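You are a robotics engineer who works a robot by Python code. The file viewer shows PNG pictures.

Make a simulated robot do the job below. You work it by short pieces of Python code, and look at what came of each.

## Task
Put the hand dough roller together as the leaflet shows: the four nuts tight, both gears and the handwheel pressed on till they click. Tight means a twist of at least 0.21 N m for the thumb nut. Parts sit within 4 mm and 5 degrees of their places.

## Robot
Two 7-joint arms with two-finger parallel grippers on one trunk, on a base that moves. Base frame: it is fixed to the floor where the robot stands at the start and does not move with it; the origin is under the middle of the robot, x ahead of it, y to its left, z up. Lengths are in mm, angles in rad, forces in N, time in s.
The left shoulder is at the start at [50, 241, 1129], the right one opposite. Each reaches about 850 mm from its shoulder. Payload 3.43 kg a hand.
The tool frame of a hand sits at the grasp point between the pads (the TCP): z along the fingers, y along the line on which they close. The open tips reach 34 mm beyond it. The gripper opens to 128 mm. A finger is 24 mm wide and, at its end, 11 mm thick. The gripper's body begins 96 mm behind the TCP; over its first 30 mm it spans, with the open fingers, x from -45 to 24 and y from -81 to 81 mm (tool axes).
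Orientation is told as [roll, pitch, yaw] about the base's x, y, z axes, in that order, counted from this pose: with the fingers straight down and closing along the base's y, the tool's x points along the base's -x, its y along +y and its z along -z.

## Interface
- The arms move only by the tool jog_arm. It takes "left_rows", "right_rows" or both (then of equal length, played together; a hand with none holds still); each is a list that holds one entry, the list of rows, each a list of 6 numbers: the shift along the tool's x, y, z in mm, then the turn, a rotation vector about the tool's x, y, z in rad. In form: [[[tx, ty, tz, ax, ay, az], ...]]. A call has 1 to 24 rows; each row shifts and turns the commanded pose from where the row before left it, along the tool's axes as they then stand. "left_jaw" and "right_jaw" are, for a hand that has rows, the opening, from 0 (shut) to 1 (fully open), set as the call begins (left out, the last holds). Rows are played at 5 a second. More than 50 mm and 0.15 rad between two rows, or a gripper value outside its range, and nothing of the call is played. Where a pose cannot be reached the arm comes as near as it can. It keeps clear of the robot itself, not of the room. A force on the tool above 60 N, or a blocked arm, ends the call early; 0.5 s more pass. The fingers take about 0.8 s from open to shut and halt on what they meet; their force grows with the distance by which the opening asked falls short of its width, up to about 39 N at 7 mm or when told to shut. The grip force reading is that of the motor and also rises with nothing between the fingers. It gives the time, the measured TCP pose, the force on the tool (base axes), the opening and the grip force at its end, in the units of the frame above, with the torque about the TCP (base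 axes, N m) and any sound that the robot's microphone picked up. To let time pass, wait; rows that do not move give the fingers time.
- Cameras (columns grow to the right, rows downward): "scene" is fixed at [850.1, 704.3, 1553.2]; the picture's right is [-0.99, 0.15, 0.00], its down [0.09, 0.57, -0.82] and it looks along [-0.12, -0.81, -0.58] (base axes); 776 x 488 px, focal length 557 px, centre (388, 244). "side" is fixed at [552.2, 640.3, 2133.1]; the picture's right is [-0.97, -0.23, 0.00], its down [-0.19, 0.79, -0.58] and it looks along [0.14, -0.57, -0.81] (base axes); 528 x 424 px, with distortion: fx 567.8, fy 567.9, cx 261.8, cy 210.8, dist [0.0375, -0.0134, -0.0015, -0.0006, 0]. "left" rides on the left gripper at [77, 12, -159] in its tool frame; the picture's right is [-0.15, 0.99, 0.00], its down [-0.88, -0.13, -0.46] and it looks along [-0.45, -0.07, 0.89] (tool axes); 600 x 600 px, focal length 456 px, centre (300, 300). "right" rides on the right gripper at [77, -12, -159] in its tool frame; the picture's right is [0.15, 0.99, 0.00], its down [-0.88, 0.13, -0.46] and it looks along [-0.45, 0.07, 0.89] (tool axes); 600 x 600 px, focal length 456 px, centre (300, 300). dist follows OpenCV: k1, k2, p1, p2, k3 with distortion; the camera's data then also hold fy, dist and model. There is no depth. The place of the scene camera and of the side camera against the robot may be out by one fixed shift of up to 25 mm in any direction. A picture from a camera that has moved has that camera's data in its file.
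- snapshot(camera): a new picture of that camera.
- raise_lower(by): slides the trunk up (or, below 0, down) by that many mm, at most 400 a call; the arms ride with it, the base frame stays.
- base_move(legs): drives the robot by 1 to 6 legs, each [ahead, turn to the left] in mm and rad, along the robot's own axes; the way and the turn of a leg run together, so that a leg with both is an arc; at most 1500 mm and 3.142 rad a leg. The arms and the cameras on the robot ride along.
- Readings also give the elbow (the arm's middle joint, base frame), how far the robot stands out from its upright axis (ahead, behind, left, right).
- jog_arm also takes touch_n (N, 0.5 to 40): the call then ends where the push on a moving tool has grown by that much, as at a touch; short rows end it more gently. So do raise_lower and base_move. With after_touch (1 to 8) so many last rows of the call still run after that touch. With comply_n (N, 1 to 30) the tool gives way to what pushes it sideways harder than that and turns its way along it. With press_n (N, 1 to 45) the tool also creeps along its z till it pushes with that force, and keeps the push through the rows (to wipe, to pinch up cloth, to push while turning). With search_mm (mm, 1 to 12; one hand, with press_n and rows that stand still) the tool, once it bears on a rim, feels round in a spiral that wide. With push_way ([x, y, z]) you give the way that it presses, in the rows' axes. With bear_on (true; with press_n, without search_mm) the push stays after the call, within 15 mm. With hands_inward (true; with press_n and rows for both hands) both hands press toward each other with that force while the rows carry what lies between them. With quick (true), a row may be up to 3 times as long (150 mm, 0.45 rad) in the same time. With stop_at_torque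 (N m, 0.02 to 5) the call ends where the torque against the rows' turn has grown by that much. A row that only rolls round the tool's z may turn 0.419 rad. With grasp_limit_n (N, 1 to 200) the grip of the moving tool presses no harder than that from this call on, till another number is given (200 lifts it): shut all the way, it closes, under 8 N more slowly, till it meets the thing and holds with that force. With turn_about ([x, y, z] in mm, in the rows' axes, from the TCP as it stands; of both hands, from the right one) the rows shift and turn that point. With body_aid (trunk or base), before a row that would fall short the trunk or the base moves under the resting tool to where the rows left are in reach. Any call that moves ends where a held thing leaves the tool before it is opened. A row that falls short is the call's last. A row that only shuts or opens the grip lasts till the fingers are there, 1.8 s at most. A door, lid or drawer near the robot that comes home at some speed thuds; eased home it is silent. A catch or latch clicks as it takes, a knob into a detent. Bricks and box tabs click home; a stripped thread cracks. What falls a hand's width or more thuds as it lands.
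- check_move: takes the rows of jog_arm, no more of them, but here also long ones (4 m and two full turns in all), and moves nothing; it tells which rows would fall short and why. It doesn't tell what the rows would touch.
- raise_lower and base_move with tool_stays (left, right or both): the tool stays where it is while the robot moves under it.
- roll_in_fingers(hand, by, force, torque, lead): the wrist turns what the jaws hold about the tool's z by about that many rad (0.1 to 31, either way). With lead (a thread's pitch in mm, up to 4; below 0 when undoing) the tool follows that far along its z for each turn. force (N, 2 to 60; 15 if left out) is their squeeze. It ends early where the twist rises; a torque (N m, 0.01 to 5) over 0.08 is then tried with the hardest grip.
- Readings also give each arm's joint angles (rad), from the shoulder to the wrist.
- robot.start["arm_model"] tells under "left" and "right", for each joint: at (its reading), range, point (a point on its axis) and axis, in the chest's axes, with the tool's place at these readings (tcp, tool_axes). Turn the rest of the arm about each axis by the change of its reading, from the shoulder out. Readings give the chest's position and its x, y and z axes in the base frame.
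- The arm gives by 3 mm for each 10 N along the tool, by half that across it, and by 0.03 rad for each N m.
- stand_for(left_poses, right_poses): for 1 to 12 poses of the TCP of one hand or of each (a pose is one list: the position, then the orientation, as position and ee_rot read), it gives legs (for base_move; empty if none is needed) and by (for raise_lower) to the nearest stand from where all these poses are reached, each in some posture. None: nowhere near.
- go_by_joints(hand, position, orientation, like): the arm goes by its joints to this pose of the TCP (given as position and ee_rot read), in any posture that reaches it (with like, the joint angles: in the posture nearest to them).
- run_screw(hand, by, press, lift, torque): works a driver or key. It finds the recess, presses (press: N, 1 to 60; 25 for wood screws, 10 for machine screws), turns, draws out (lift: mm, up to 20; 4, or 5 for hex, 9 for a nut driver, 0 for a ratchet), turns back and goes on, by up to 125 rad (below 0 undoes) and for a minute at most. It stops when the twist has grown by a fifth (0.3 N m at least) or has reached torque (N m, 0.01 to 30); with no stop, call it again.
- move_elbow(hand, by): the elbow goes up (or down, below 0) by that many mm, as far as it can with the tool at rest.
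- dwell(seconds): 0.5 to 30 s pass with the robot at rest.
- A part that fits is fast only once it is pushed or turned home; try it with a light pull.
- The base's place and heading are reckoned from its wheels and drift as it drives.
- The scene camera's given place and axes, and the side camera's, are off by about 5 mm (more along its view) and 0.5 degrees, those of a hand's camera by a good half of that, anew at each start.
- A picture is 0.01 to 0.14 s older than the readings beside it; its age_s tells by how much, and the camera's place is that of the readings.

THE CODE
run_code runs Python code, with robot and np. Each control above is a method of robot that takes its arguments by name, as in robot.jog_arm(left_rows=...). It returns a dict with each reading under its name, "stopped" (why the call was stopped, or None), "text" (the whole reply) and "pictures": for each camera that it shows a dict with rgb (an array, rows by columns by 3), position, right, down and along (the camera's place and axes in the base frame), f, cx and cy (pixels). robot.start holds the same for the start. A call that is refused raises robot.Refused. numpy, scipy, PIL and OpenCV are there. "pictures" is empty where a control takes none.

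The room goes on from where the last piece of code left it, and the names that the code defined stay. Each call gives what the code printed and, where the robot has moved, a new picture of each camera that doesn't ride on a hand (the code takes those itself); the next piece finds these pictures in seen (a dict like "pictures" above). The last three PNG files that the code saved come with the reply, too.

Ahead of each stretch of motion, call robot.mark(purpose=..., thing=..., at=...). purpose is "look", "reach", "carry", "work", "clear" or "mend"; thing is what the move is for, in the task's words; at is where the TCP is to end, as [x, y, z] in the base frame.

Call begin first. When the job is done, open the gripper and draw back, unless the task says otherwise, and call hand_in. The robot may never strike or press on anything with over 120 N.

Request:
begin()

```text
The code runs in /workdir/runs/start0.
clock: 0.0
left_position: [431.9, 88.0, 1191.7]
left_ee_rot: [-0.001, 0.002, 0.002]
left_contact_force: [0.0, 0.0, -0.4]
left_moment: [-0.03, -0.02, -0.01]
left_width: 127.9
left_grip_force: 0.1
left_joint angles: [2.161, 0.335, -1.452, 1.311, 2.068, -1.988, 1.119]
left_elbow: [293.8, 322.9, 1295.7]
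right_position: [363.9, -248.7, 1273.0]
right_ee_rot: [-0.001, -0.001, -0.002]
right_contact_force: [0.0, 0.3, -0.6]
right_moment: [-0.01, 0.0, -0.01]
right_width: 128.1
right_grip_force: 0.1
right_joint angles: [-0.283, 2.56, 0.897, 1.393, 2.508, -1.953, 0.63]
right_elbow: [136.7, -398.1, 1382.7]
trunk travel left (down, up): [-300.0, 101.0]
robot x, y, heading: [5.1, 1.3, -0.002]
stands out: [477.0, 280.0, 390.0, 473.0]
chest position: [-0.7, 0.8, 1129.9]
chest axes: [[1.0, 0.0, 0.0], [0.0, 1.0, 0.0], [0.0, 0.0, 1.0]]
at 0 s; pictures: scene, side
```

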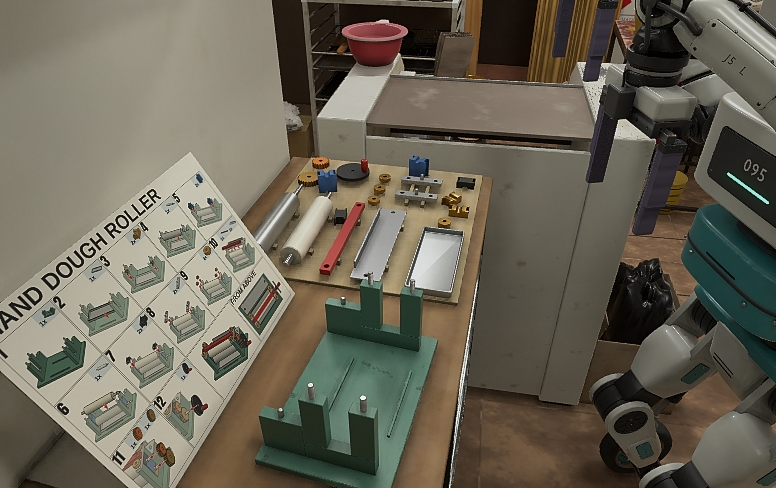

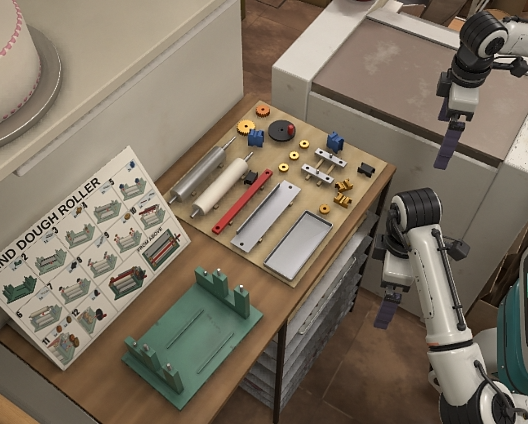

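```python
import numpy as np, cv2, json
from PIL import Image
print(robot.start.keys())
for k,v in robot.start.items():
    if k!='pictures': print(k, v)
for c,p in robot.start['pictures'].items():
    print(c,{k:(v if k!='rgb' else v.shape) for k,v in p.items()})
L=robot.snapshot(camera='left'); R=robot.snapshot(camera='right')
print(L['text'])
for n,s in (('left',L),('right',R)):
    p=s['pictures'][n]
    print({k:(v if k!='rgb' else v.shape) for k,v in p.items()})
    Image.fromarray(p['rgb']).save(n+'.png')
im=Image.fromarray(robot.start['pictures']['scene']['rgb']).crop((0,140,320,488)).resize((1280,1392),Image.LANCZOS); im.save('leaf.png')
```

```text
dict_keys(['stopped', 'text', 'clock', 'left_position', 'left_ee_rot', 'left_contact_force', 'left_moment', 'left_width', 'left_grip_force', 'left_joint angles', 'left_elbow', 'right_position', 'right_ee_rot', 'right_contact_force', 'right_moment', 'right_width', 'right_grip_force', 'right_joint angles', 'right_elbow', 'trunk travel left (down, up)', 'robot x, y, heading', 'stands out', 'chest position', 'chest axes', 'pictures', 'arm_model'])
stopped None
text clock: 0.0
left_position: [431.9, 88.0, 1191.7]
left_ee_rot: [-0.001, 0.002, 0.002]
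left_contact_force: [0.0, 0.0, -0.4]
left_moment: [-0.03, -0.02, -0.01]
left_width: 127.9
left_grip_force: 0.1
left_joint angles: [2.161, 0.335, -1.452, 1.311, 2.068, -1.988, 1.119]
left_elbow: [293.8, 322.9, 1295.7]
right_position: [363.9, -248.7, 1273.0]
right_ee_rot: [-0.001, -0.001, -0.002]
right_contact_force: [0.0, 0.3, -0.6]
right_moment: [-0.01, 0.0, -0.01]
right_width: 128.1
right_grip_force: 0.1
right_joint angles: [-0.283, 2.56, 0.897, 1.393, 2.508, -1.953, 0.63]
right_elbow: [136.7, -398.1, 1382.7]
trunk travel left (down, up): [-300.0, 101.0]
robot x, y, heading: [5.1, 1.3, -0.002]
stands out: [477.0, 280.0, 390.0, 473.0]
chest position: [-0.7, 0.8, 1129.9]
chest axes: [[1.0, 0.0, 0.0], [0.0, 1.0, 0.0], [0.0, 0.0, 1.0]]
clock 0.0
left_position [431.9, 88.0, 1191.7]
left_ee_rot [-0.001, 0.002, 0.002]
left_contact_force [0.0, 0.0, -0.4]
left_moment [-0.03, -0.02, -0.01]
left_width 127.9
left_grip_force 0.1
left_joint angles [2.161, 0.335, -1.452, 1.311, 2.068, -1.988, 1.119]
left_elbow [293.8, 322.9, 1295.7]
right_position [363.9, -248.7, 1273.0]
right_ee_rot [-0.001, -0.001, -0.002]
right_contact_force [0.0, 0.3, -0.6]
right_moment [-0.01, 0.0, -0.01]
right_width 128.1
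right_grip_force 0.1
right_joint angles [-0.283, 2.56, 0.897, 1.393, 2.508, -1.953, 0.63]
right_elbow [136.7, -398.1, 1382.7]
trunk travel left (down, up) [-300.0, 101.0]
robot x, y, heading [5.1, 1.3, -0.002]
stands out [477.0, 280.0, 390.0, 473.0]
chest position [-0.7, 0.8, 1129.9]
chest axes [[1.0, 0.0, 0.0], [0.0, 1.0, 0.0], [0.0, 0.0, 1.0]]
arm_model {'left': {'at': [2.16159, 0.33528, -1.45229, 1.31022, 2.06804, -1.9881, 1.11841], 'range': [[-1.15192, 2.96706], [-0.40143, 2.56563], [-2.56563, 2.56563], [0.03491, 2.51327], [-2.86234, 2.86234], [-2.00713, 2.00713], [-3.00197, 3.00197]], 'point': [[50.0, 176.7, 0.0], [50.0, 241.1, 0.0], [122.9, 271.7, 48.9], [297.2, 324.4, 168.7], [349.8, 256.7, 216.4], [431.5, 89.2, 299.2], [431.5, 89.1, 244.2]], 'axis': [[0.0, -1.0, 0.0], [-0.557, 0.0, 0.8305], [-0.7843, -0.329, -0.526], [0.5854, -0.1116, -0.803], [-0.4005, 0.8213, -0.4062], [-0.8988, -0.4384, -0.0003], [-0.0007, 0.0006, 1.0]], 'slides': [False, False, False, False, False, False, False], 'tcp': [431.7, 89.0, 63.2], 'tool_axes': [[-1.0, -0.0014, -0.0007], [-0.0014, 1.0, -0.0006], [0.0007, -0.0006, -1.0]]}, 'right': {'at': [-0.28362, 2.55987, 0.89692, 1.39347, 2.50821, -1.95372, 0.63076], 'range': [[-1.15192, 2.96706], [-0.40143, 2.56563], [-2.56563, 2.56563], [0.03491, 2.51327], [-2.86234, 2.86234], [-2.00713, 2.00713], [-3.00197, 3.00197]], 'point': [[50.0, -176.8, 0.0], [50.0, -241.2, 0.0], [71.7, -292.2, 74.6], [136.8, -398.4, 253.4], [210.8, -359.1, 304.4], [363.7, -247.8, 381.0], [363.8, -247.8, 326.0]], 'axis': [[0.0, -1.0, 0.0], [-0.9601, 0.0, 0.2798], [0.2338, -0.5494, 0.8022], [-0.6543, 0.5214, 0.5478], [0.7492, 0.5457, 0.3754], [0.5885, -0.8085, 0.001], [0.0021, 0.0003, -1.0]], 'slides': [False, False, False, False, False, False, False], 'tcp': [364.1, -247.7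, 145.0], 'tool_axes': [[-1.0, 0.0017, -0.0021], [0.0017, 1.0, 0.0003], [0.0021, 0.0003, -1.0]]}}
scene {'position': array([ 850.1,  704.3, 1553.2]), 'right': array([-0.9886,  0.1507,  0.    ]), 'down': array([ 0.0869,  0.5702, -0.8169]), 'along': array([-0.1231, -0.8076, -0.5768]), 'f': 557.3, 'cx': 388.0, 'cy': 244.0, 'age_s': 0.024, 'rgb': (488, 776, 3)}
right {'position': array([ 287. , -258.2, 1432.5]), 'right': array([-1.456e-01,  9.894e-01,  3.000e-04]), 'down': array([0.8795, 0.1293, 0.4581]), 'along': array([ 0.4531,  0.0669, -0.8889]), 'f': 456.4, 'cx': 300.0, 'cy': 300.0, 'age_s': 0.042, 'rgb': (600, 600, 3)}
left {'position': array([ 353.8,  100.5, 1350.8]), 'right': array([ 1.448e-01,  9.894e-01, -8.000e-04]), 'down': array([ 0.8808, -0.1286,  0.4558]), 'along': array([ 0.4508, -0.0667, -0.8901]), 'f': 456.4, 'cx': 300.0, 'cy': 300.0, 'age_s': 0.029, 'rgb': (600, 600, 3)}
side {'position': array([ 552.2,  640.3, 2133.1]), 'right': array([-0.9727, -0.2322,  0.    ]), 'down': array([-0.1886,  0.7901, -0.5832]), 'along': array([ 0.1354, -0.5672, -0.8124]), 'f': 567.8, 'cx': 261.8, 'cy': 210.8, 'fy': 567.9, 'dist': array([ 0.0375, -0.0134, -0.0015, -0.0006,  0.    ]), 'model': 'radial', 'age_s': 0.021, 'rgb': (424, 528, 3)}
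taken
{'position': array([ 353.8,  100.5, 1350.8]), 'right': array([ 1.448e-01,  9.894e-01, -8.000e-04]), 'down': array([ 0.8808, -0.1286,  0.4558]), 'along': array([ 0.4508, -0.0667, -0.8901]), 'f': 456.4, 'cx': 300.0, 'cy': 300.0, 'age_s': 0.029, 'rgb': (600, 600, 3)}
{'position': array([ 287. , -258.2, 1432.5]), 'right': array([-1.456e-01,  9.894e-01,  3.000e-04]), 'down': array([0.8795, 0.1293, 0.4581]), 'along': array([ 0.4531,  0.0669, -0.8889]), 'f': 456.4, 'cx': 300.0, 'cy': 300.0, 'age_s': 0.042, 'rgb': (600, 600, 3)}
at 0 s; pictures: left.png, right.png, leaf.png
```

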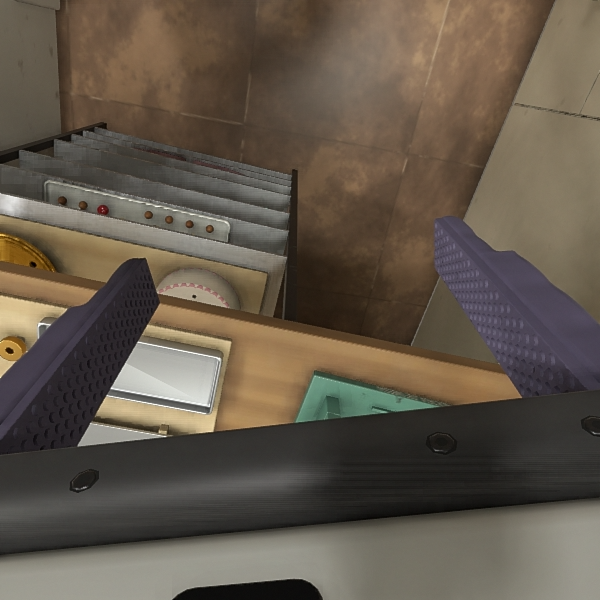

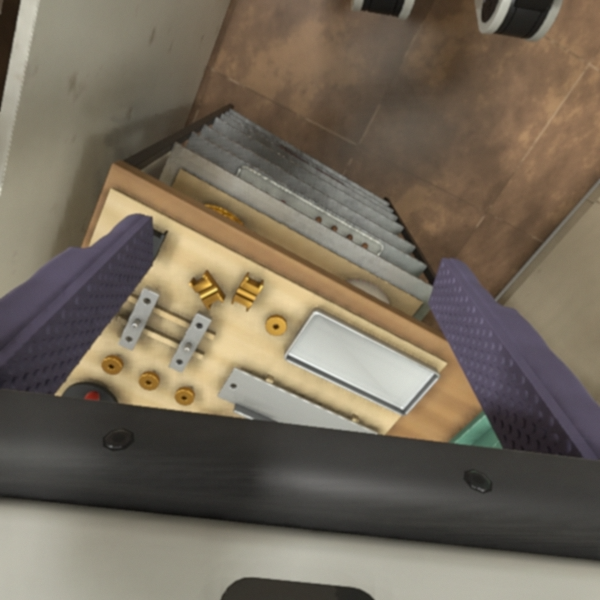

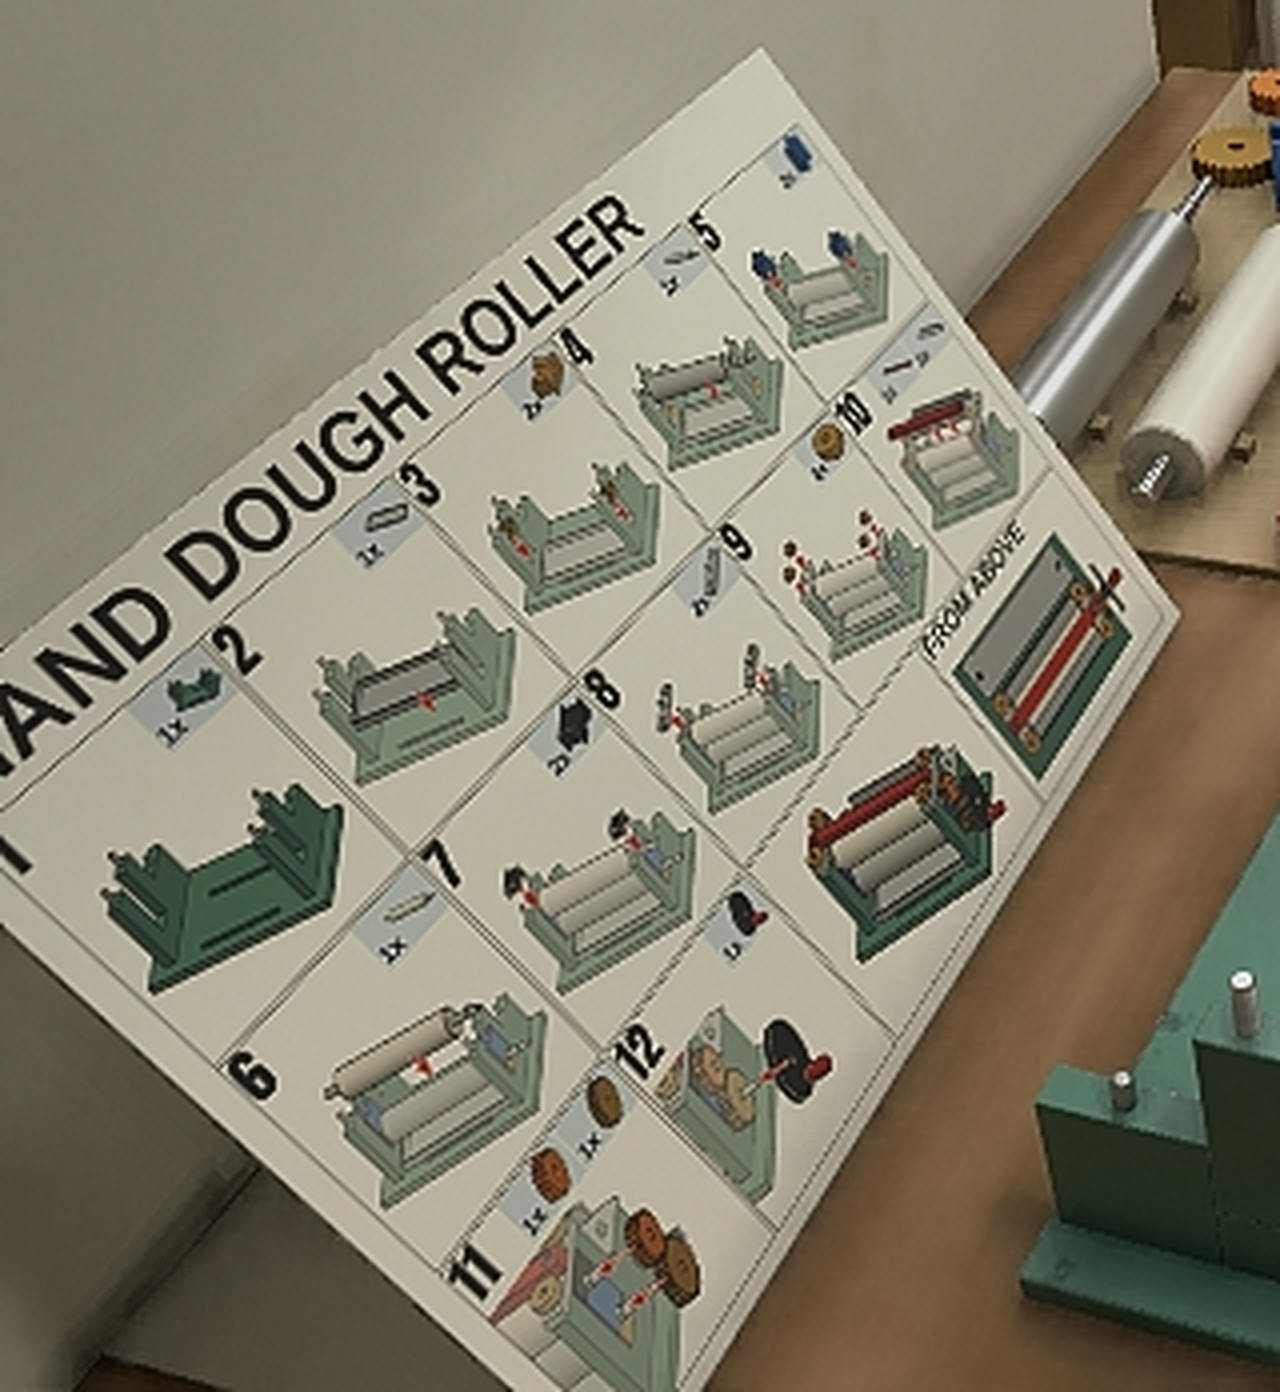

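```python
S0=robot.start['pictures']['scene']; D0=robot.start['pictures']['side']
def ray(p,u,v):
    if 'dist' in p:
        K=np.array([[p['f'],0,p['cx']],[0,p.get('fy',p['f']),p['cy']],[0,0,1.]])
        x,y=cv2.undistortPoints(np.array([[[u,v]]],float),K,np.array(p['dist'],float))[0,0]
    else:
        x=(u-p['cx'])/p['f']; y=(v-p['cy'])/p['f']
    d=np.array(p['along'])+x*np.array(p['right'])+y*np.array(p['down'])
    return np.array(p['position'],float),d/np.linalg.norm(d)
def proj(p,X):
    X=np.atleast_2d(np.array(X,float))-np.array(p['position'])
    z=X@p['along']; x=X@p['right']/z; y=X@p['down']/z
    if 'dist' in p:
        k1,k2,p1,p2,k3=p['dist']; r2=x*x+y*y; s=1+k1*r2+k2*r2*r2+k3*r2**3
        x,y=x*s+2*p1*x*y+p2*(r2+2*x*x), y*s+p1*(r2+2*y*y)+2*p2*x*y
    return np.stack([p['cx']+p['f']*x,p['cy']+p.get('fy',p['f'])*y],-1)
def tri(*obs):
    A=np.zeros((3,3));b=np.zeros(3);rs=[]
    for p,u,v in obs:
        o,d=ray(p,u,v);M=np.eye(3)-np.outer(d,d);A+=M;b+=M@o;rs.append((o,M))
    X=np.linalg.solve(A,b)
    return X,[round(float(np.linalg.norm(M@(X-o))),1) for o,M in rs]
def onz(p,u,v,z):
    o,d=ray(p,u,v);return o+d*(z-o[2])/d[2]
def crop(p,box,s,name,grid=True,step=None):
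    rgb=p['rgb'] if isinstance(p,dict) else p
    x0,y0,x1,y1=box
    im=np.array(Image.fromarray(rgb).crop(box).resize((int((x1-x0)*s),int((y1-y0)*s)),Image.BICUBIC))
    if grid:
        st=step or (10 if s>=6 else 20 if s>=3 else 50)
        for x in range((x0+st-1)//st*st,x1,st):
            X=int((x-x0+0.5)*s); cv2.line(im,(X,0),(X,8),(255,255,0),1); cv2.putText(im,str(x),(X-12,20),0,0.38,(255,255,0),1)
        for y in range((y0+st-1)//st*st,y1,st):
            Y=int((y-y0+0.5)*s); cv2.line(im,(0,Y),(8,Y),(255,255,0),1); cv2.putText(im,str(y),(10,Y+4),0,0.38,(255,255,0),1)
    Image.fromarray(im).save(name)
crop(S0,(240,140,500,320),5,'a.png')
crop(D0,(150,90,400,300),5,'b.png')
crop(D0,(0,130,280,424),4,'c.png')
```

```text
at 0 s; pictures: a.png, b.png, c.png
```

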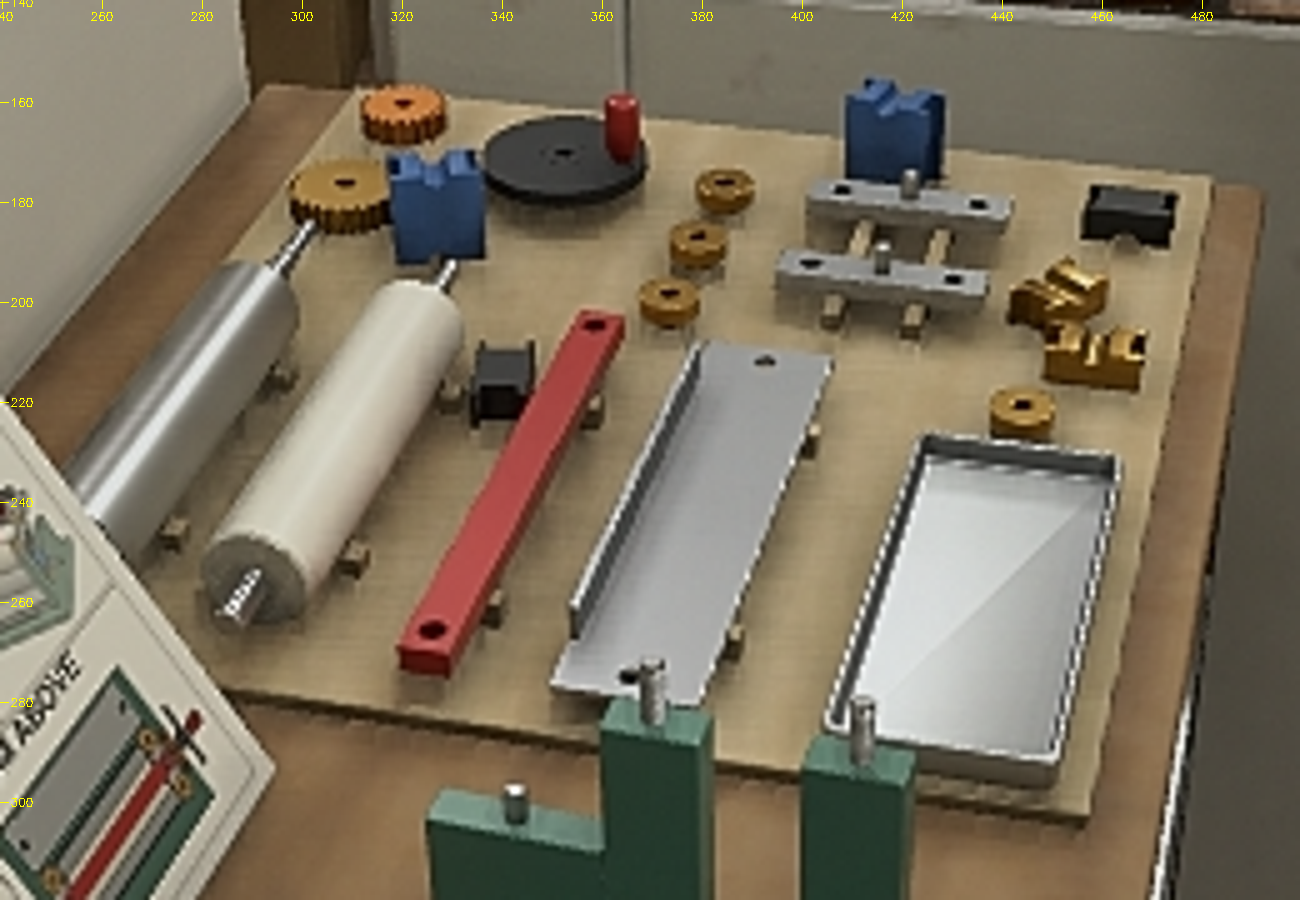

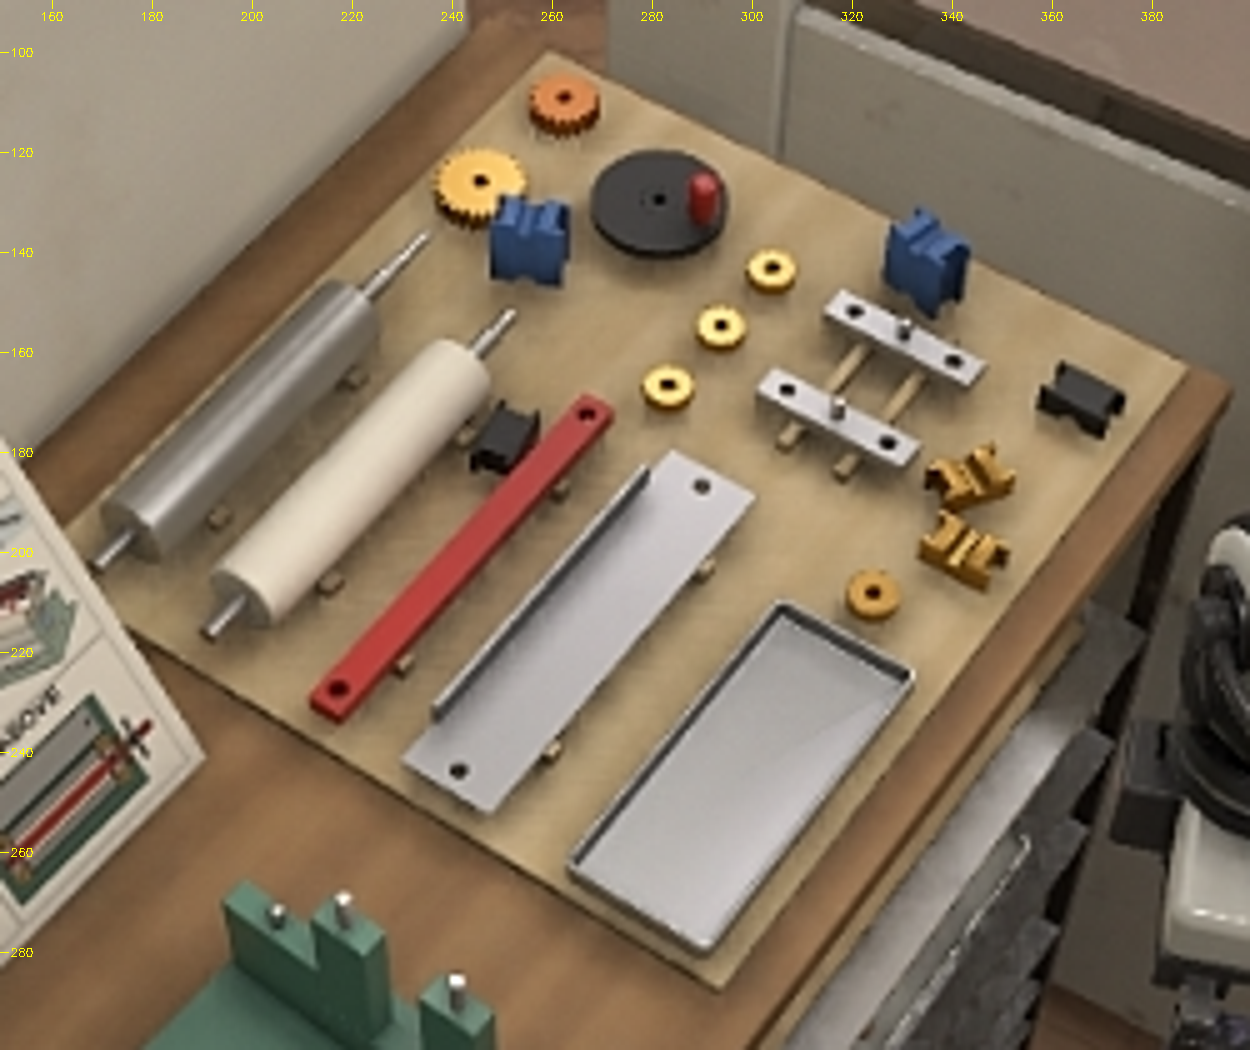

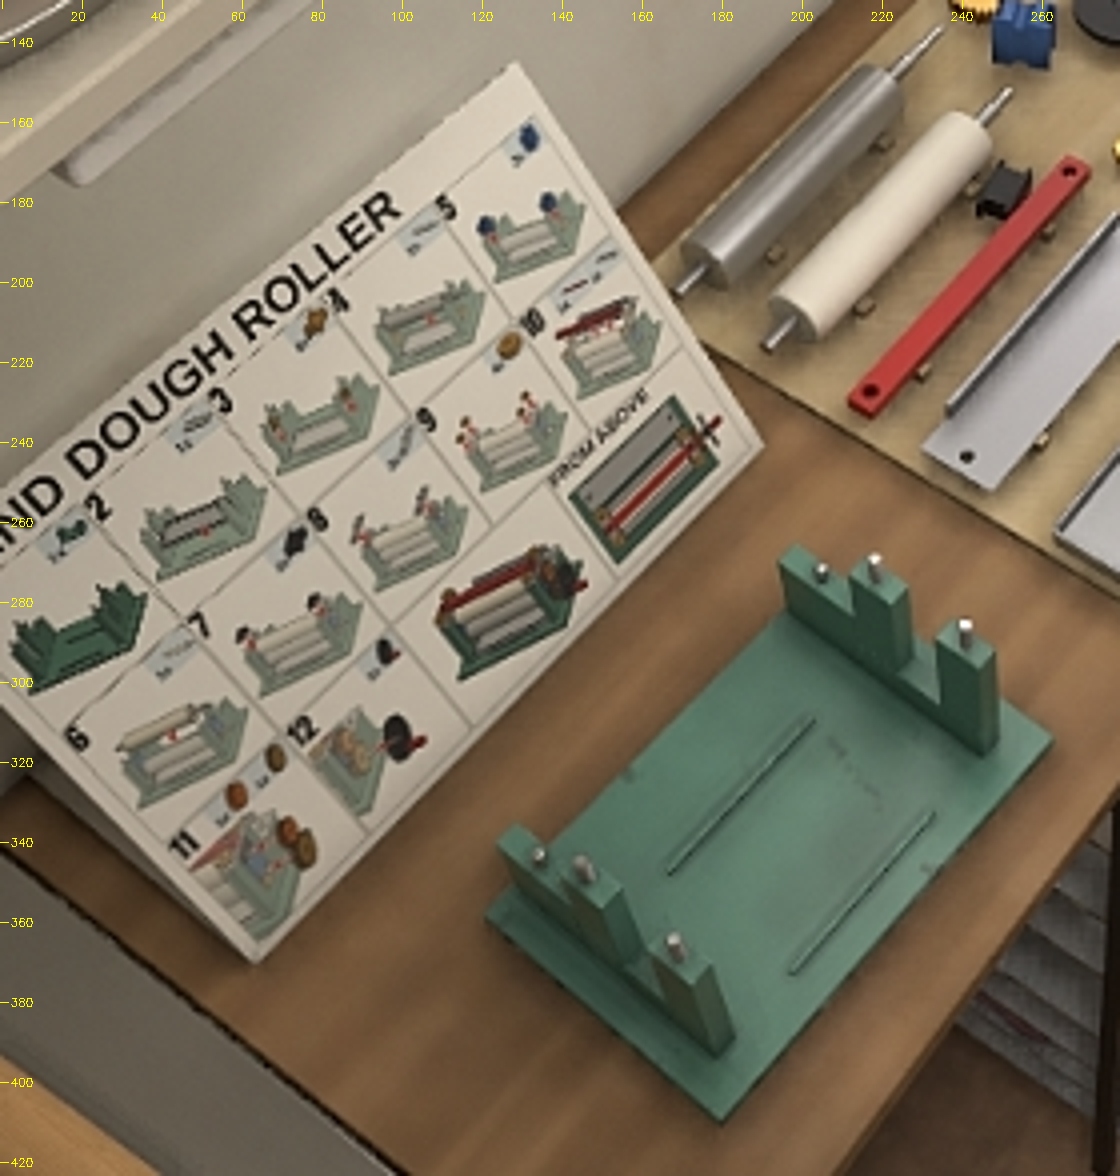

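```python
def A(x,y): return (S0,240+x/5-0.5,140+y/5-0.5)
def B(x,y): return (D0,150+x/5-0.5,90+y/5-0.5)
def C(x,y): return (D0,x/4-0.5,130+y/4-0.5)
pts={'gearO':(A(403,103),B(564,97)),'gearY':(A(345,183),B(481,180)),'wheel':(A(564,152),B(659,198)),
'nut1':(A(724,177),B(772,267)),'nut2':(A(698,236),B(721,325)),'nut3':(A(669,293),B(668,384)),'nut4':(A(1023,404),B(873,592)),
'red1':(A(594,325),B(587,414)),'red2':(A(432,629),B(338,688)),'plate1':(A(765,360),B(702,486)),'plate2':(A(630,677),B(459,770)),
'capA1':(A(842,189),B(855,311)),'capA2':(A(978,205),B(954,361)),'capB1':(A(810,263),B(787,389)),'capB2':(A(953,279),B(887,442)),
'boardc1':(A(1212,178),B(1187,371)),'boardc2':(A(1088,817),B(720,987)),'boardc3':(A(358,90),B(548,53)),
'stud1':(A(653,663),B(344,899)),'stud2':(A(863,701),B(458,980)),'pin':(A(516,789),B(277,909)),
'leafc':(A(274,768),B(204,757)),'tablec':(A(1263,188),B(1232,385))}
for k,(a,b) in pts.items():
    X,r=tri(a,b);print(k,X.round(1),r)
print(tri((S0,190.5,152),C(516,62)))
crop(S0,(240,260,460,488),6,'a.png')
# rectify the leaflet
```

```text
gearO [ 833.5 -565.7  924.5] [6.1, 6.1]
gearY [ 865.3 -489.7  922.6] [6.3, 6.3]
wheel [ 759.9 -493.7  928.8] [6.2, 6.2]
nut1 [ 686.7 -456.6  928.6] [5.3, 5.3]
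nut2 [ 706.2 -410.1  924.6] [5.9, 5.9]
nut3 [ 726.1 -360.7  924.8] [5.9, 5.9]
nut4 [ 592.1 -244.9  926.9] [5.4, 5.4]
red1 [ 763.2 -321.6  934.8] [5.6, 5.6]
red2 [ 845.1 -116.6  935.1] [5.7, 5.7]
plate1 [ 693.2 -292.2  928.6] [5.3, 5.3]
plate2 [775.2 -88.6 926.3] [5.3, 5.3]
capA1 [ 634.7 -432.1  931.2] [5.5, 5.5]
capA2 [ 574.9 -408.7  930.6] [5.6, 5.6]
capB1 [ 661.1 -367.8  930.4] [5.6, 5.6]
capB2 [ 601.3 -342.2  931.7] [5.7, 5.7]
boardc1 [ 448.5 -447.4  913.3] [4.3, 4.3]
boardc2 [624.5  -6.5 911. ] [5.5, 5.5]
boardc3 [ 855.4 -616.3  908.6] [6.4, 6.4]
stud1 [ 783.5   63.3 1051.5] [5.3, 5.3]
stud2 [ 725.7   90.3 1051.6] [4.8, 4.8]
pin [824.9  43.2 991.4] [5.4, 5.4]
leafc [905.6 -75.6 910.7] [5.9, 5.9]
tablec [ 421.7 -450.   904.6] [4.9, 4.9]
(array([1044.60004088, -141.85682985, 1164.93291901]), [6.7, 6.7])
at 0 s; pictures: a.png
```

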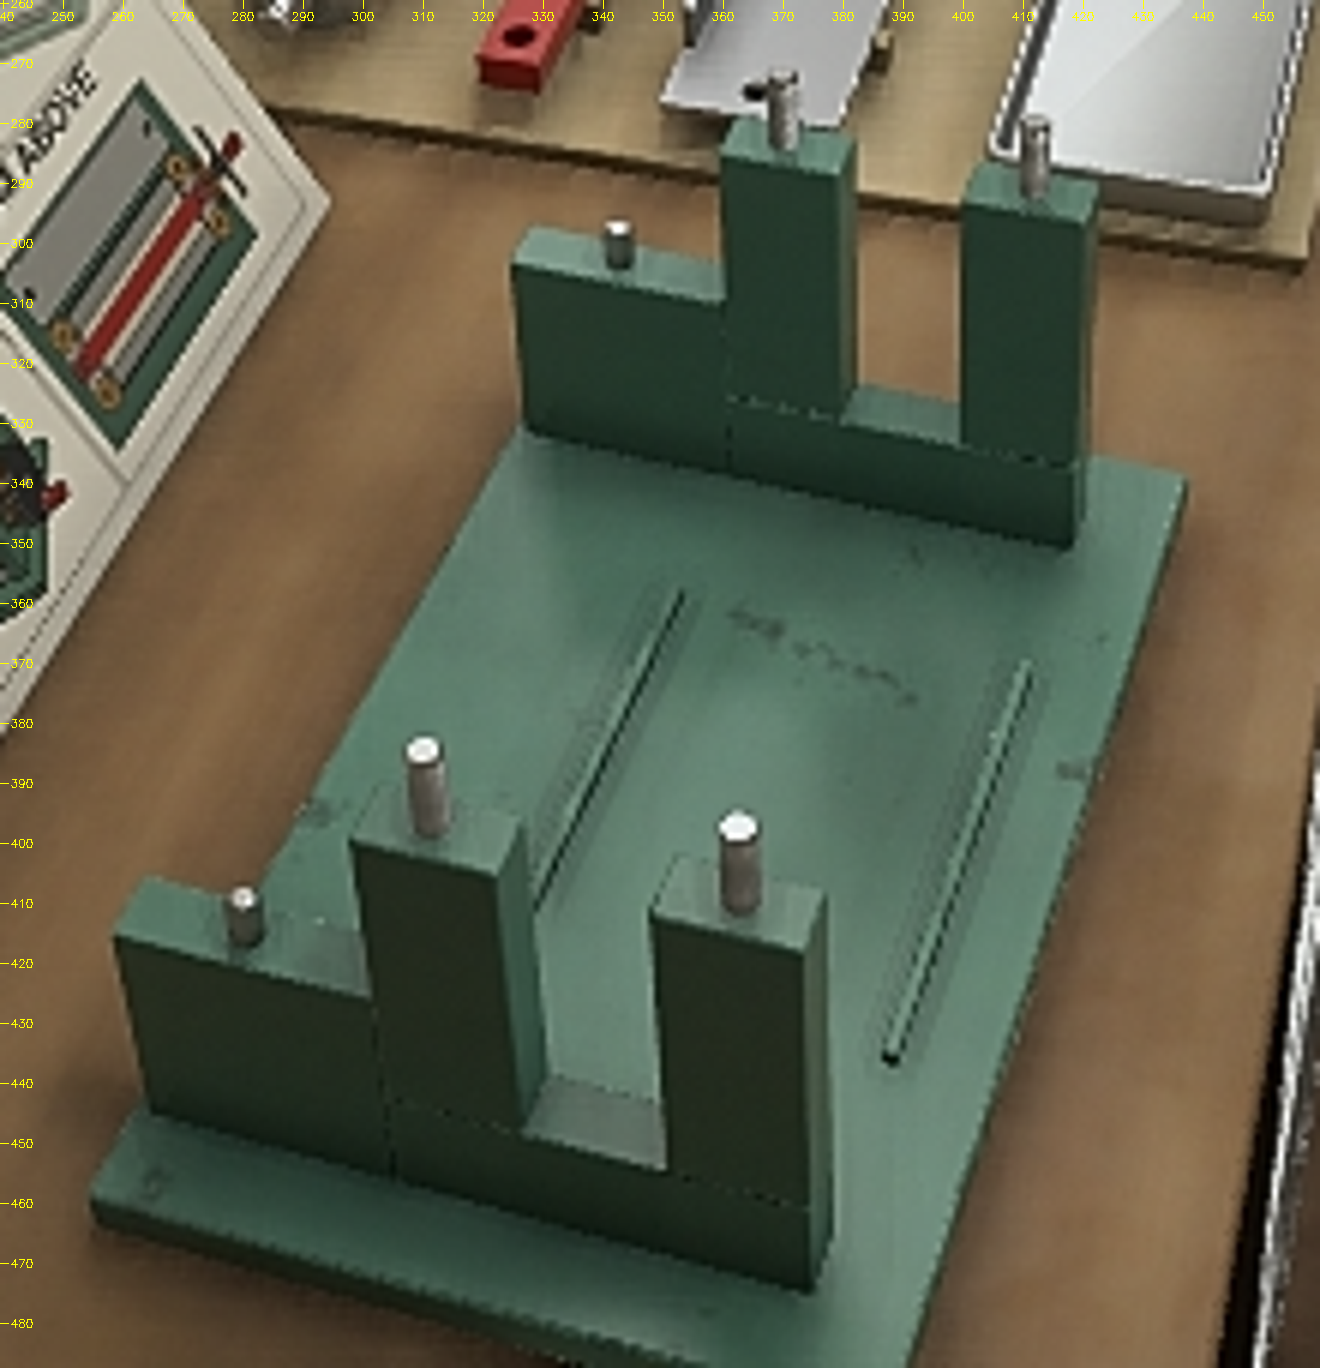

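```python
PL=L['pictures']['left']; PR=R['pictures']['right']
# leaflet plane
TR=np.array([1044.6,-141.9,1164.9]); BR=np.array([905.6,-75.6,910.7])
BL=onz(*C(256,964),910.7); print(BL)
ex=BR-BL; W=np.linalg.norm(ex); ex/=W; ey=BR-TR; H=np.linalg.norm(ey); ey/=H; print(W,H,ex,ey,ex@ey)
def rectify(p,O,ex,ey,W,H,s):
    xs,ys=np.meshgrid(np.arange(0,W,1/s),np.arange(0,H,1/s))
    X=O+xs[...,None]*ex+ys[...,None]*ey
    uv=proj(p,X.reshape(-1,3)).reshape(xs.shape+(2,)).astype(np.float32)
    return cv2.remap(p['rgb'],uv[...,0],uv[...,1],cv2.INTER_CUBIC)
TL=TR-ex*W
Image.fromarray(rectify(S0,TL-ex*15-ey*10,ex,ey,W+30,H+20,3.2)).save('a.png')
crop(S0,(500,150,776,488),3,'b.png')
for uv in [(380,10),(520,30)]:
    print([onz(PR,*uv,z).round() for z in (0,80,160)])
print(onz(S0,635,475,0),onz(S0,600,440,80))
for uv in [(232,105),(396,200),(200,78),(155,130)]:
    print('R',uv,onz(PR,*uv,0).round())
for uv in [(467,385),(580,408),(595,400)]:
    print('S',uv,onz(S0,*uv,0).round())
print(tri((S0,366.5,137),(D0,309,92)))
Image.fromarray(D0['rgb']).resize((1056,848),Image.BICUBIC).save('c.png')
```

```text
[1078.55744143  307.39282567  910.7       ]
420.2353876835677 297.2109183727946 [-4.11572767e-01 -9.11376902e-01 -5.41062657e-16] [-0.46768134  0.2230739  -0.85528486] -0.010819501363283678
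[array([128., -66.,   0.]), array([137., -77.,  80.]), array([145., -88., 160.])]
[array([117., 319.,   0.]), array([127., 287.,  80.]), array([136., 255., 160.])]
[-4.10873568e+01 -1.51638723e+02 -2.27373675e-13] [  51.17509439 -232.9421123    80.        ]
R (232, 105) [ 418. -437.    0.]
R (396, 200) [620.  99.   0.]
R (200, 78) [ 361. -532.    0.]
R (155, 130) [ 519. -658.    0.]
S (467, 385) [ 372. -568.    0.]
S (580, 408) [  17. -413.    0.]
S (595, 400) [ -48. -437.    0.]
(array([ 707.59663274, -650.59351628,  940.94934602]), [7.6, 7.6])
at 0 s; pictures: a.png, b.png, c.png
```

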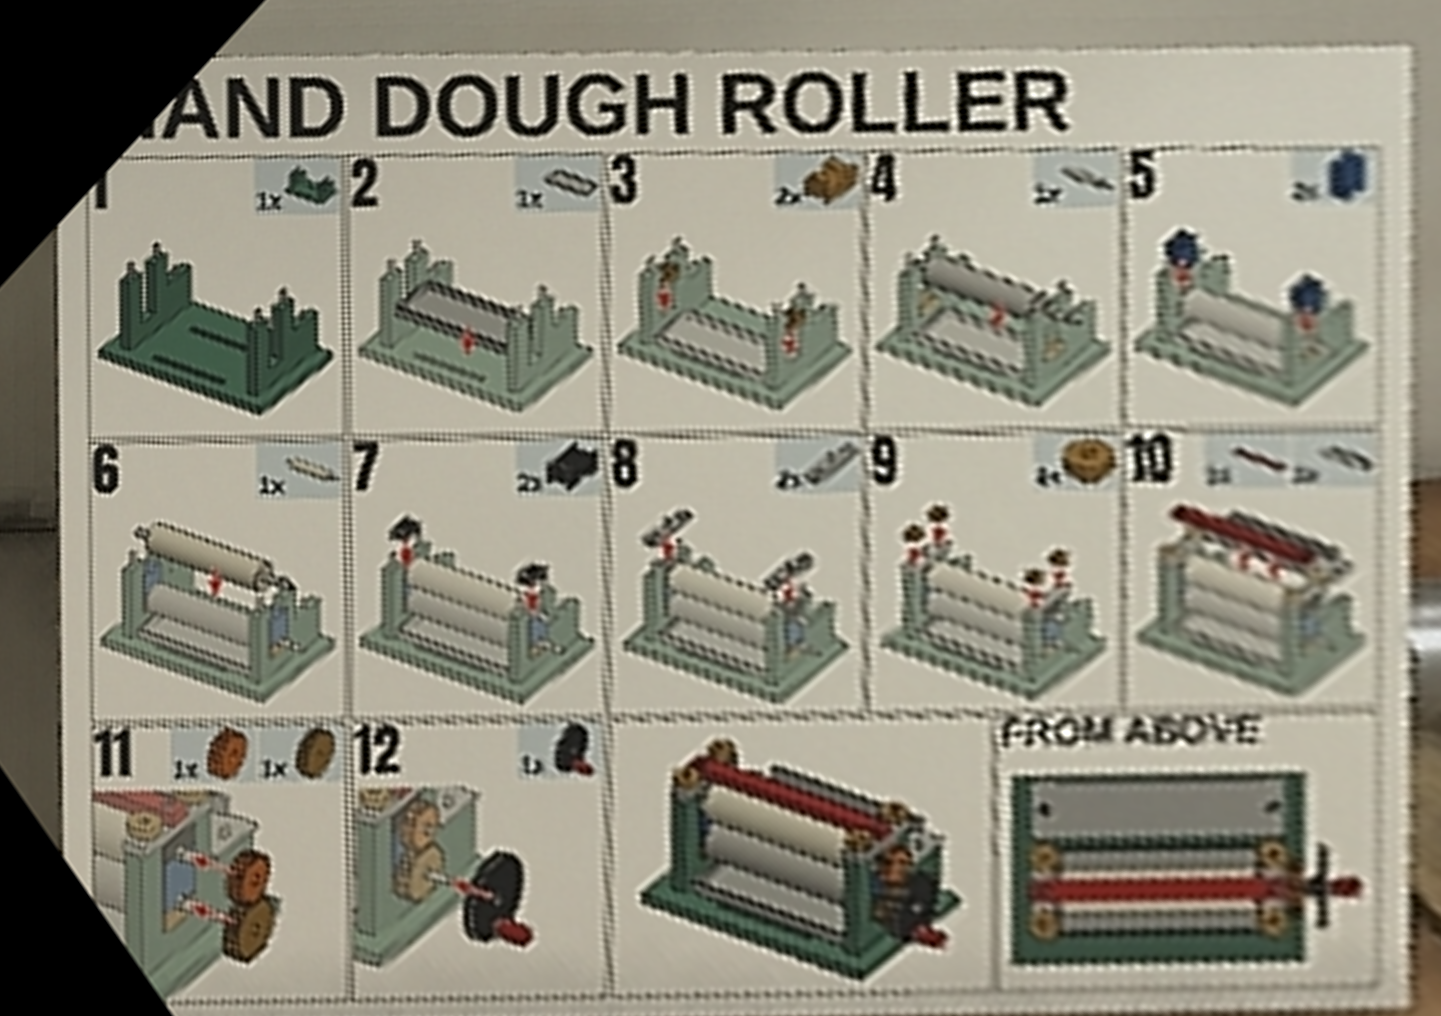

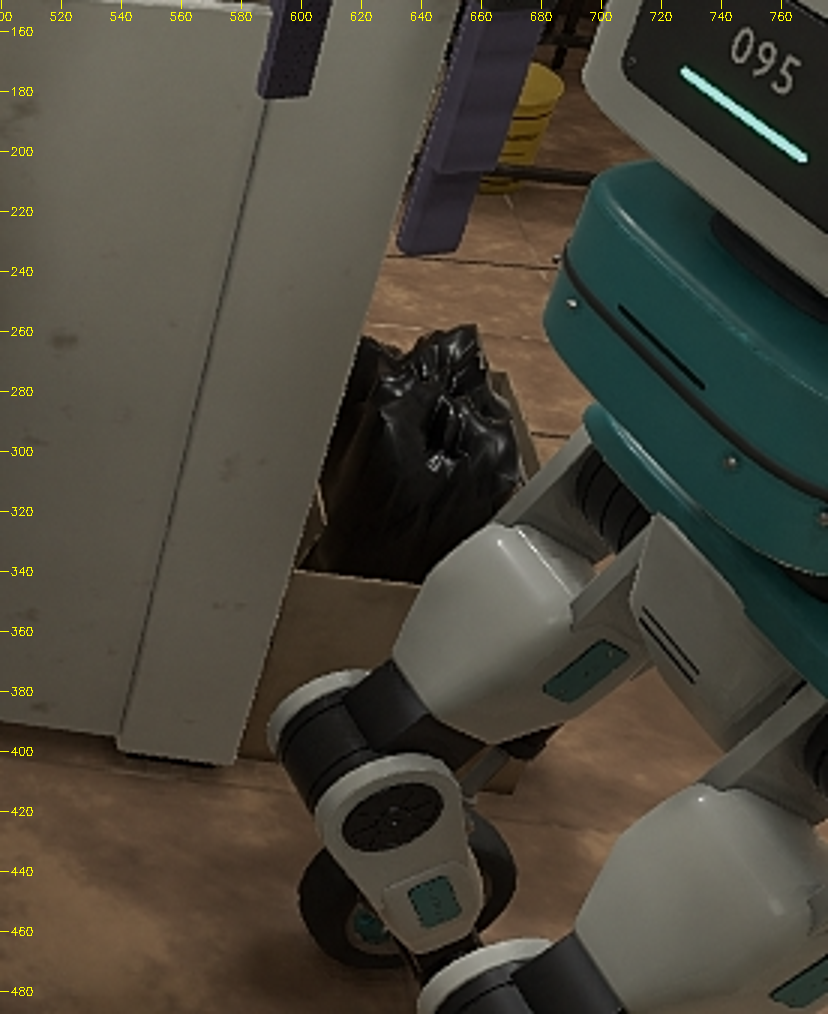

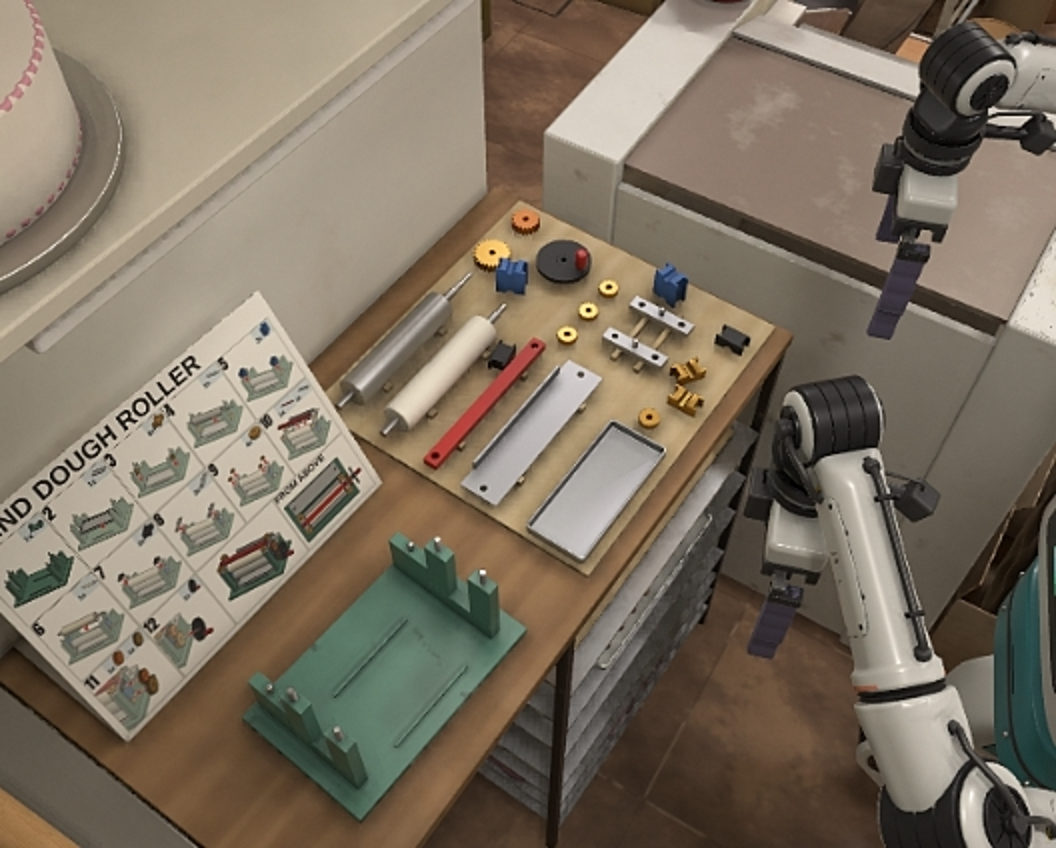

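```python
from scipy.spatial.transform import Rotation as Ro
from scipy.optimize import least_squares
print('knees',tri((PR,520,12),(S0,664,484)),tri((PR,385,-8),(S0,612,395)))
print('waist front', [onz(S0,682,255,z).round() for z in (800,850,900,950)], [onz(D0,499,365,z).round() for z in (800,850,900,950)])
print(tri((S0,682,255),(D0,512,300)))
R0=np.diag([-1.,1,-1])
def rpy2R(rpy): return Ro.from_euler('xyz',rpy).as_matrix()@R0
def R2rpy(Rm): return Ro.from_matrix(Rm@R0.T).as_euler('xyz')
AM=robot.start['arm_model']
def rot(a,t):
    K=np.array([[0,-a[2],a[1]],[a[2],0,-a[0]],[-a[1],a[0],0]]);return np.eye(3)+np.sin(t)*K+(1-np.cos(t))*K@K
AMn={h:dict(at=np.array(m['at']),ax=np.array(m['axis'])/np.linalg.norm(m['axis'],axis=1)[:,None],pt=np.array(m['point']),tcp=np.array(m['tcp']),Rt=np.array(m['tool_axes']).T,rg=np.array(m['range'])) for h,m in AM.items()}
def fk(h,q,full=False):
    m=AMn[h];Rm=np.eye(3);t=np.zeros(3);P=[];Ax=[]
    for i in range(7):
        P.append(Rm@m['pt'][i]+t);Ax.append(Rm@m['ax'][i])
        Ri=rot(m['ax'][i],q[i]-m['at'][i]);ti=m['pt'][i]-Ri@m['pt'][i]
        t=Rm@ti+t;Rm=Rm@Ri
    if full: return Rm@m['tcp']+t,Rm@m['Rt'],np.array(P),np.array(Ax)
    return Rm@m['tcp']+t,Rm@m['Rt']
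def ik(h,p,Rm,q0,it=60):
    q=np.array(q0,float);rg=AMn[h]['rg'];mid=rg.mean(1);half=(rg[:,1]-rg[:,0])/2
    for k in range(it):
        pp,RR,P,Ax=fk(h,q,True)
        e=np.r_[(p-pp)/300,Ro.from_matrix(Rm@RR.T).as_rotvec()]
        J=np.r_[np.cross(Ax,pp-P).T/300,Ax.T]
        n=np.linalg.norm(e)
        if n>0.3:e=e*0.3/n
        Jp=J.T@np.linalg.inv(J@J.T+1e-4*np.eye(6))
        x=(q-mid)/half
        dq=Jp@e+(np.eye(7)-Jp@J)@(-0.15*x**7)*(k<it-8)
        q=np.clip(q+np.clip(dq,-0.3,0.3),rg[:,0],rg[:,1])
    pp,RR=fk(h,q)
    return q,np.linalg.norm(p-pp),np.linalg.norm(Ro.from_matrix(Rm@RR.T).as_rotvec()),np.min(np.minimum(q-rg[:,0],rg[:,1]-q))
m=AMn['right']
print('upper',np.linalg.norm(m['pt'][3]-m['pt'][1]),'fore',np.linalg.norm(m['pt'][5]-m['pt'][3]))
q=m['at'].copy()
for a in (0.035,0.2,0.4,0.6,1.0):
    q[3]=a;_,_,P,_=fk('right',q,True);print(a,np.linalg.norm(P[5]-P[1]))
TH=-0.381
U=np.array([np.cos(TH),np.sin(TH),0]);V=np.array([-np.sin(TH),np.cos(TH),0])
def uv(X): X=np.array(X);return np.array([X@U,X@V,X[2]])
def xy(u,v,z): return u*U+v*V+np.array([0,0,z])
for k,(a,b) in pts.items(): print(k,uv(tri(a,b)[0]).round())
def E(x,y): return (S0,240+x/6-0.5,260+y/6-0.5)
for k,(a,b) in dict(sLb=(E(423,750),C(583,862)),sLf=(E(738,826),C(672,940)),pL=(E(243,896),C(539,853)),railf0=(E(890,1055),C(793,971)),railf1=(E(1027,662),C(935,812)),railb1=(E(678,590),C(811,717)),c1=(E(1187,480),C(1053,738)),c2=(E(92,1203),C(485,913))).items():
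    X,r=tri(a,b);print(k,uv(X).round(1),r)
print(uv([372,-568,0]),uv([17,-413,0]),uv([418,-437,0]),uv([620,99,0]), uv([707,-650,940]))
```

```text
knees (array([151.62820123, 124.44063864, 442.92167983]), [10.3, 10.3]) (array([ 150.97599448, -123.74371322,  436.13795858]), [3.7, 3.7])
waist front [array([  33., -206.,  800.]), array([  88., -146.,  850.]), array([142., -85., 900.]), array([196., -25., 950.])] [array([114.,  21., 800.]), array([130.,  45., 850.]), array([146.,  68., 900.]), array([163.,  91., 950.])]
(array([ 103.85368868, -125.90462102,  865.41711766]), [1.3, 1.3])
upper 310.57630302391067 fore 300.74196581122493
0.035 610.6127142370008
0.2 610.955748696619
0.4 605.8031192739129
0.6 594.5991340239796
1.0 554.5446685164371
gearO [ 984. -215.  925.]
gearY [ 985. -133.  923.]
wheel [ 889. -176.  929.]
nut1 [ 807. -169.  929.]
nut2 [ 808. -118.  925.]
nut3 [808. -65. 925.]
nut4 [641.  -7. 927.]
red1 [828. -15. 935.]
red2 [828. 206. 935.]
plate1 [752. -13. 929.]
plate2 [753. 206. 926.]
capA1 [ 750. -165.  931.]
capA2 [ 686. -166.  931.]
capB1 [750. -96. 930.]
capB2 [685. -94. 932.]
boardc1 [ 583. -249.  913.]
boardc2 [582. 226. 911.]
boardc3 [1023. -254.  909.]
stud1 [ 704.  350. 1051.]
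stud2 [ 640.  354. 1052.]
pin [750. 347. 991.]
leafc [869. 267. 911.]
tablec [ 559. -261.  905.]
sLb [ 716.6  571.1 1053.5] [4.4, 4.4]
sLf [ 652.4  577.4 1057.3] [4.8, 4.8]
pL [762.7 568.  993.5] [5.3, 5.3]
railf0 [635.2 525.4 924. ] [4.5, 4.5]
railf1 [627.8 407.5 924.2] [4.2, 4.2]
railb1 [721.3 401.2 921.5] [5.9, 5.9]
c1 [600.4 329.7 918.2] [4.9, 4.9]
c2 [795.7 595.3 916.6] [5.9, 5.9]
[ 556.53529202 -388.94275766    0.        ] [ 169.35460097 -377.06368047    0.        ] [ 550.52456932 -250.23129017    0.        ] [538.72876962 322.44737986   0.        ] [ 898.00514482 -340.4934065   940.        ]
at 0 s; pictures: none, as the robot has not moved
```

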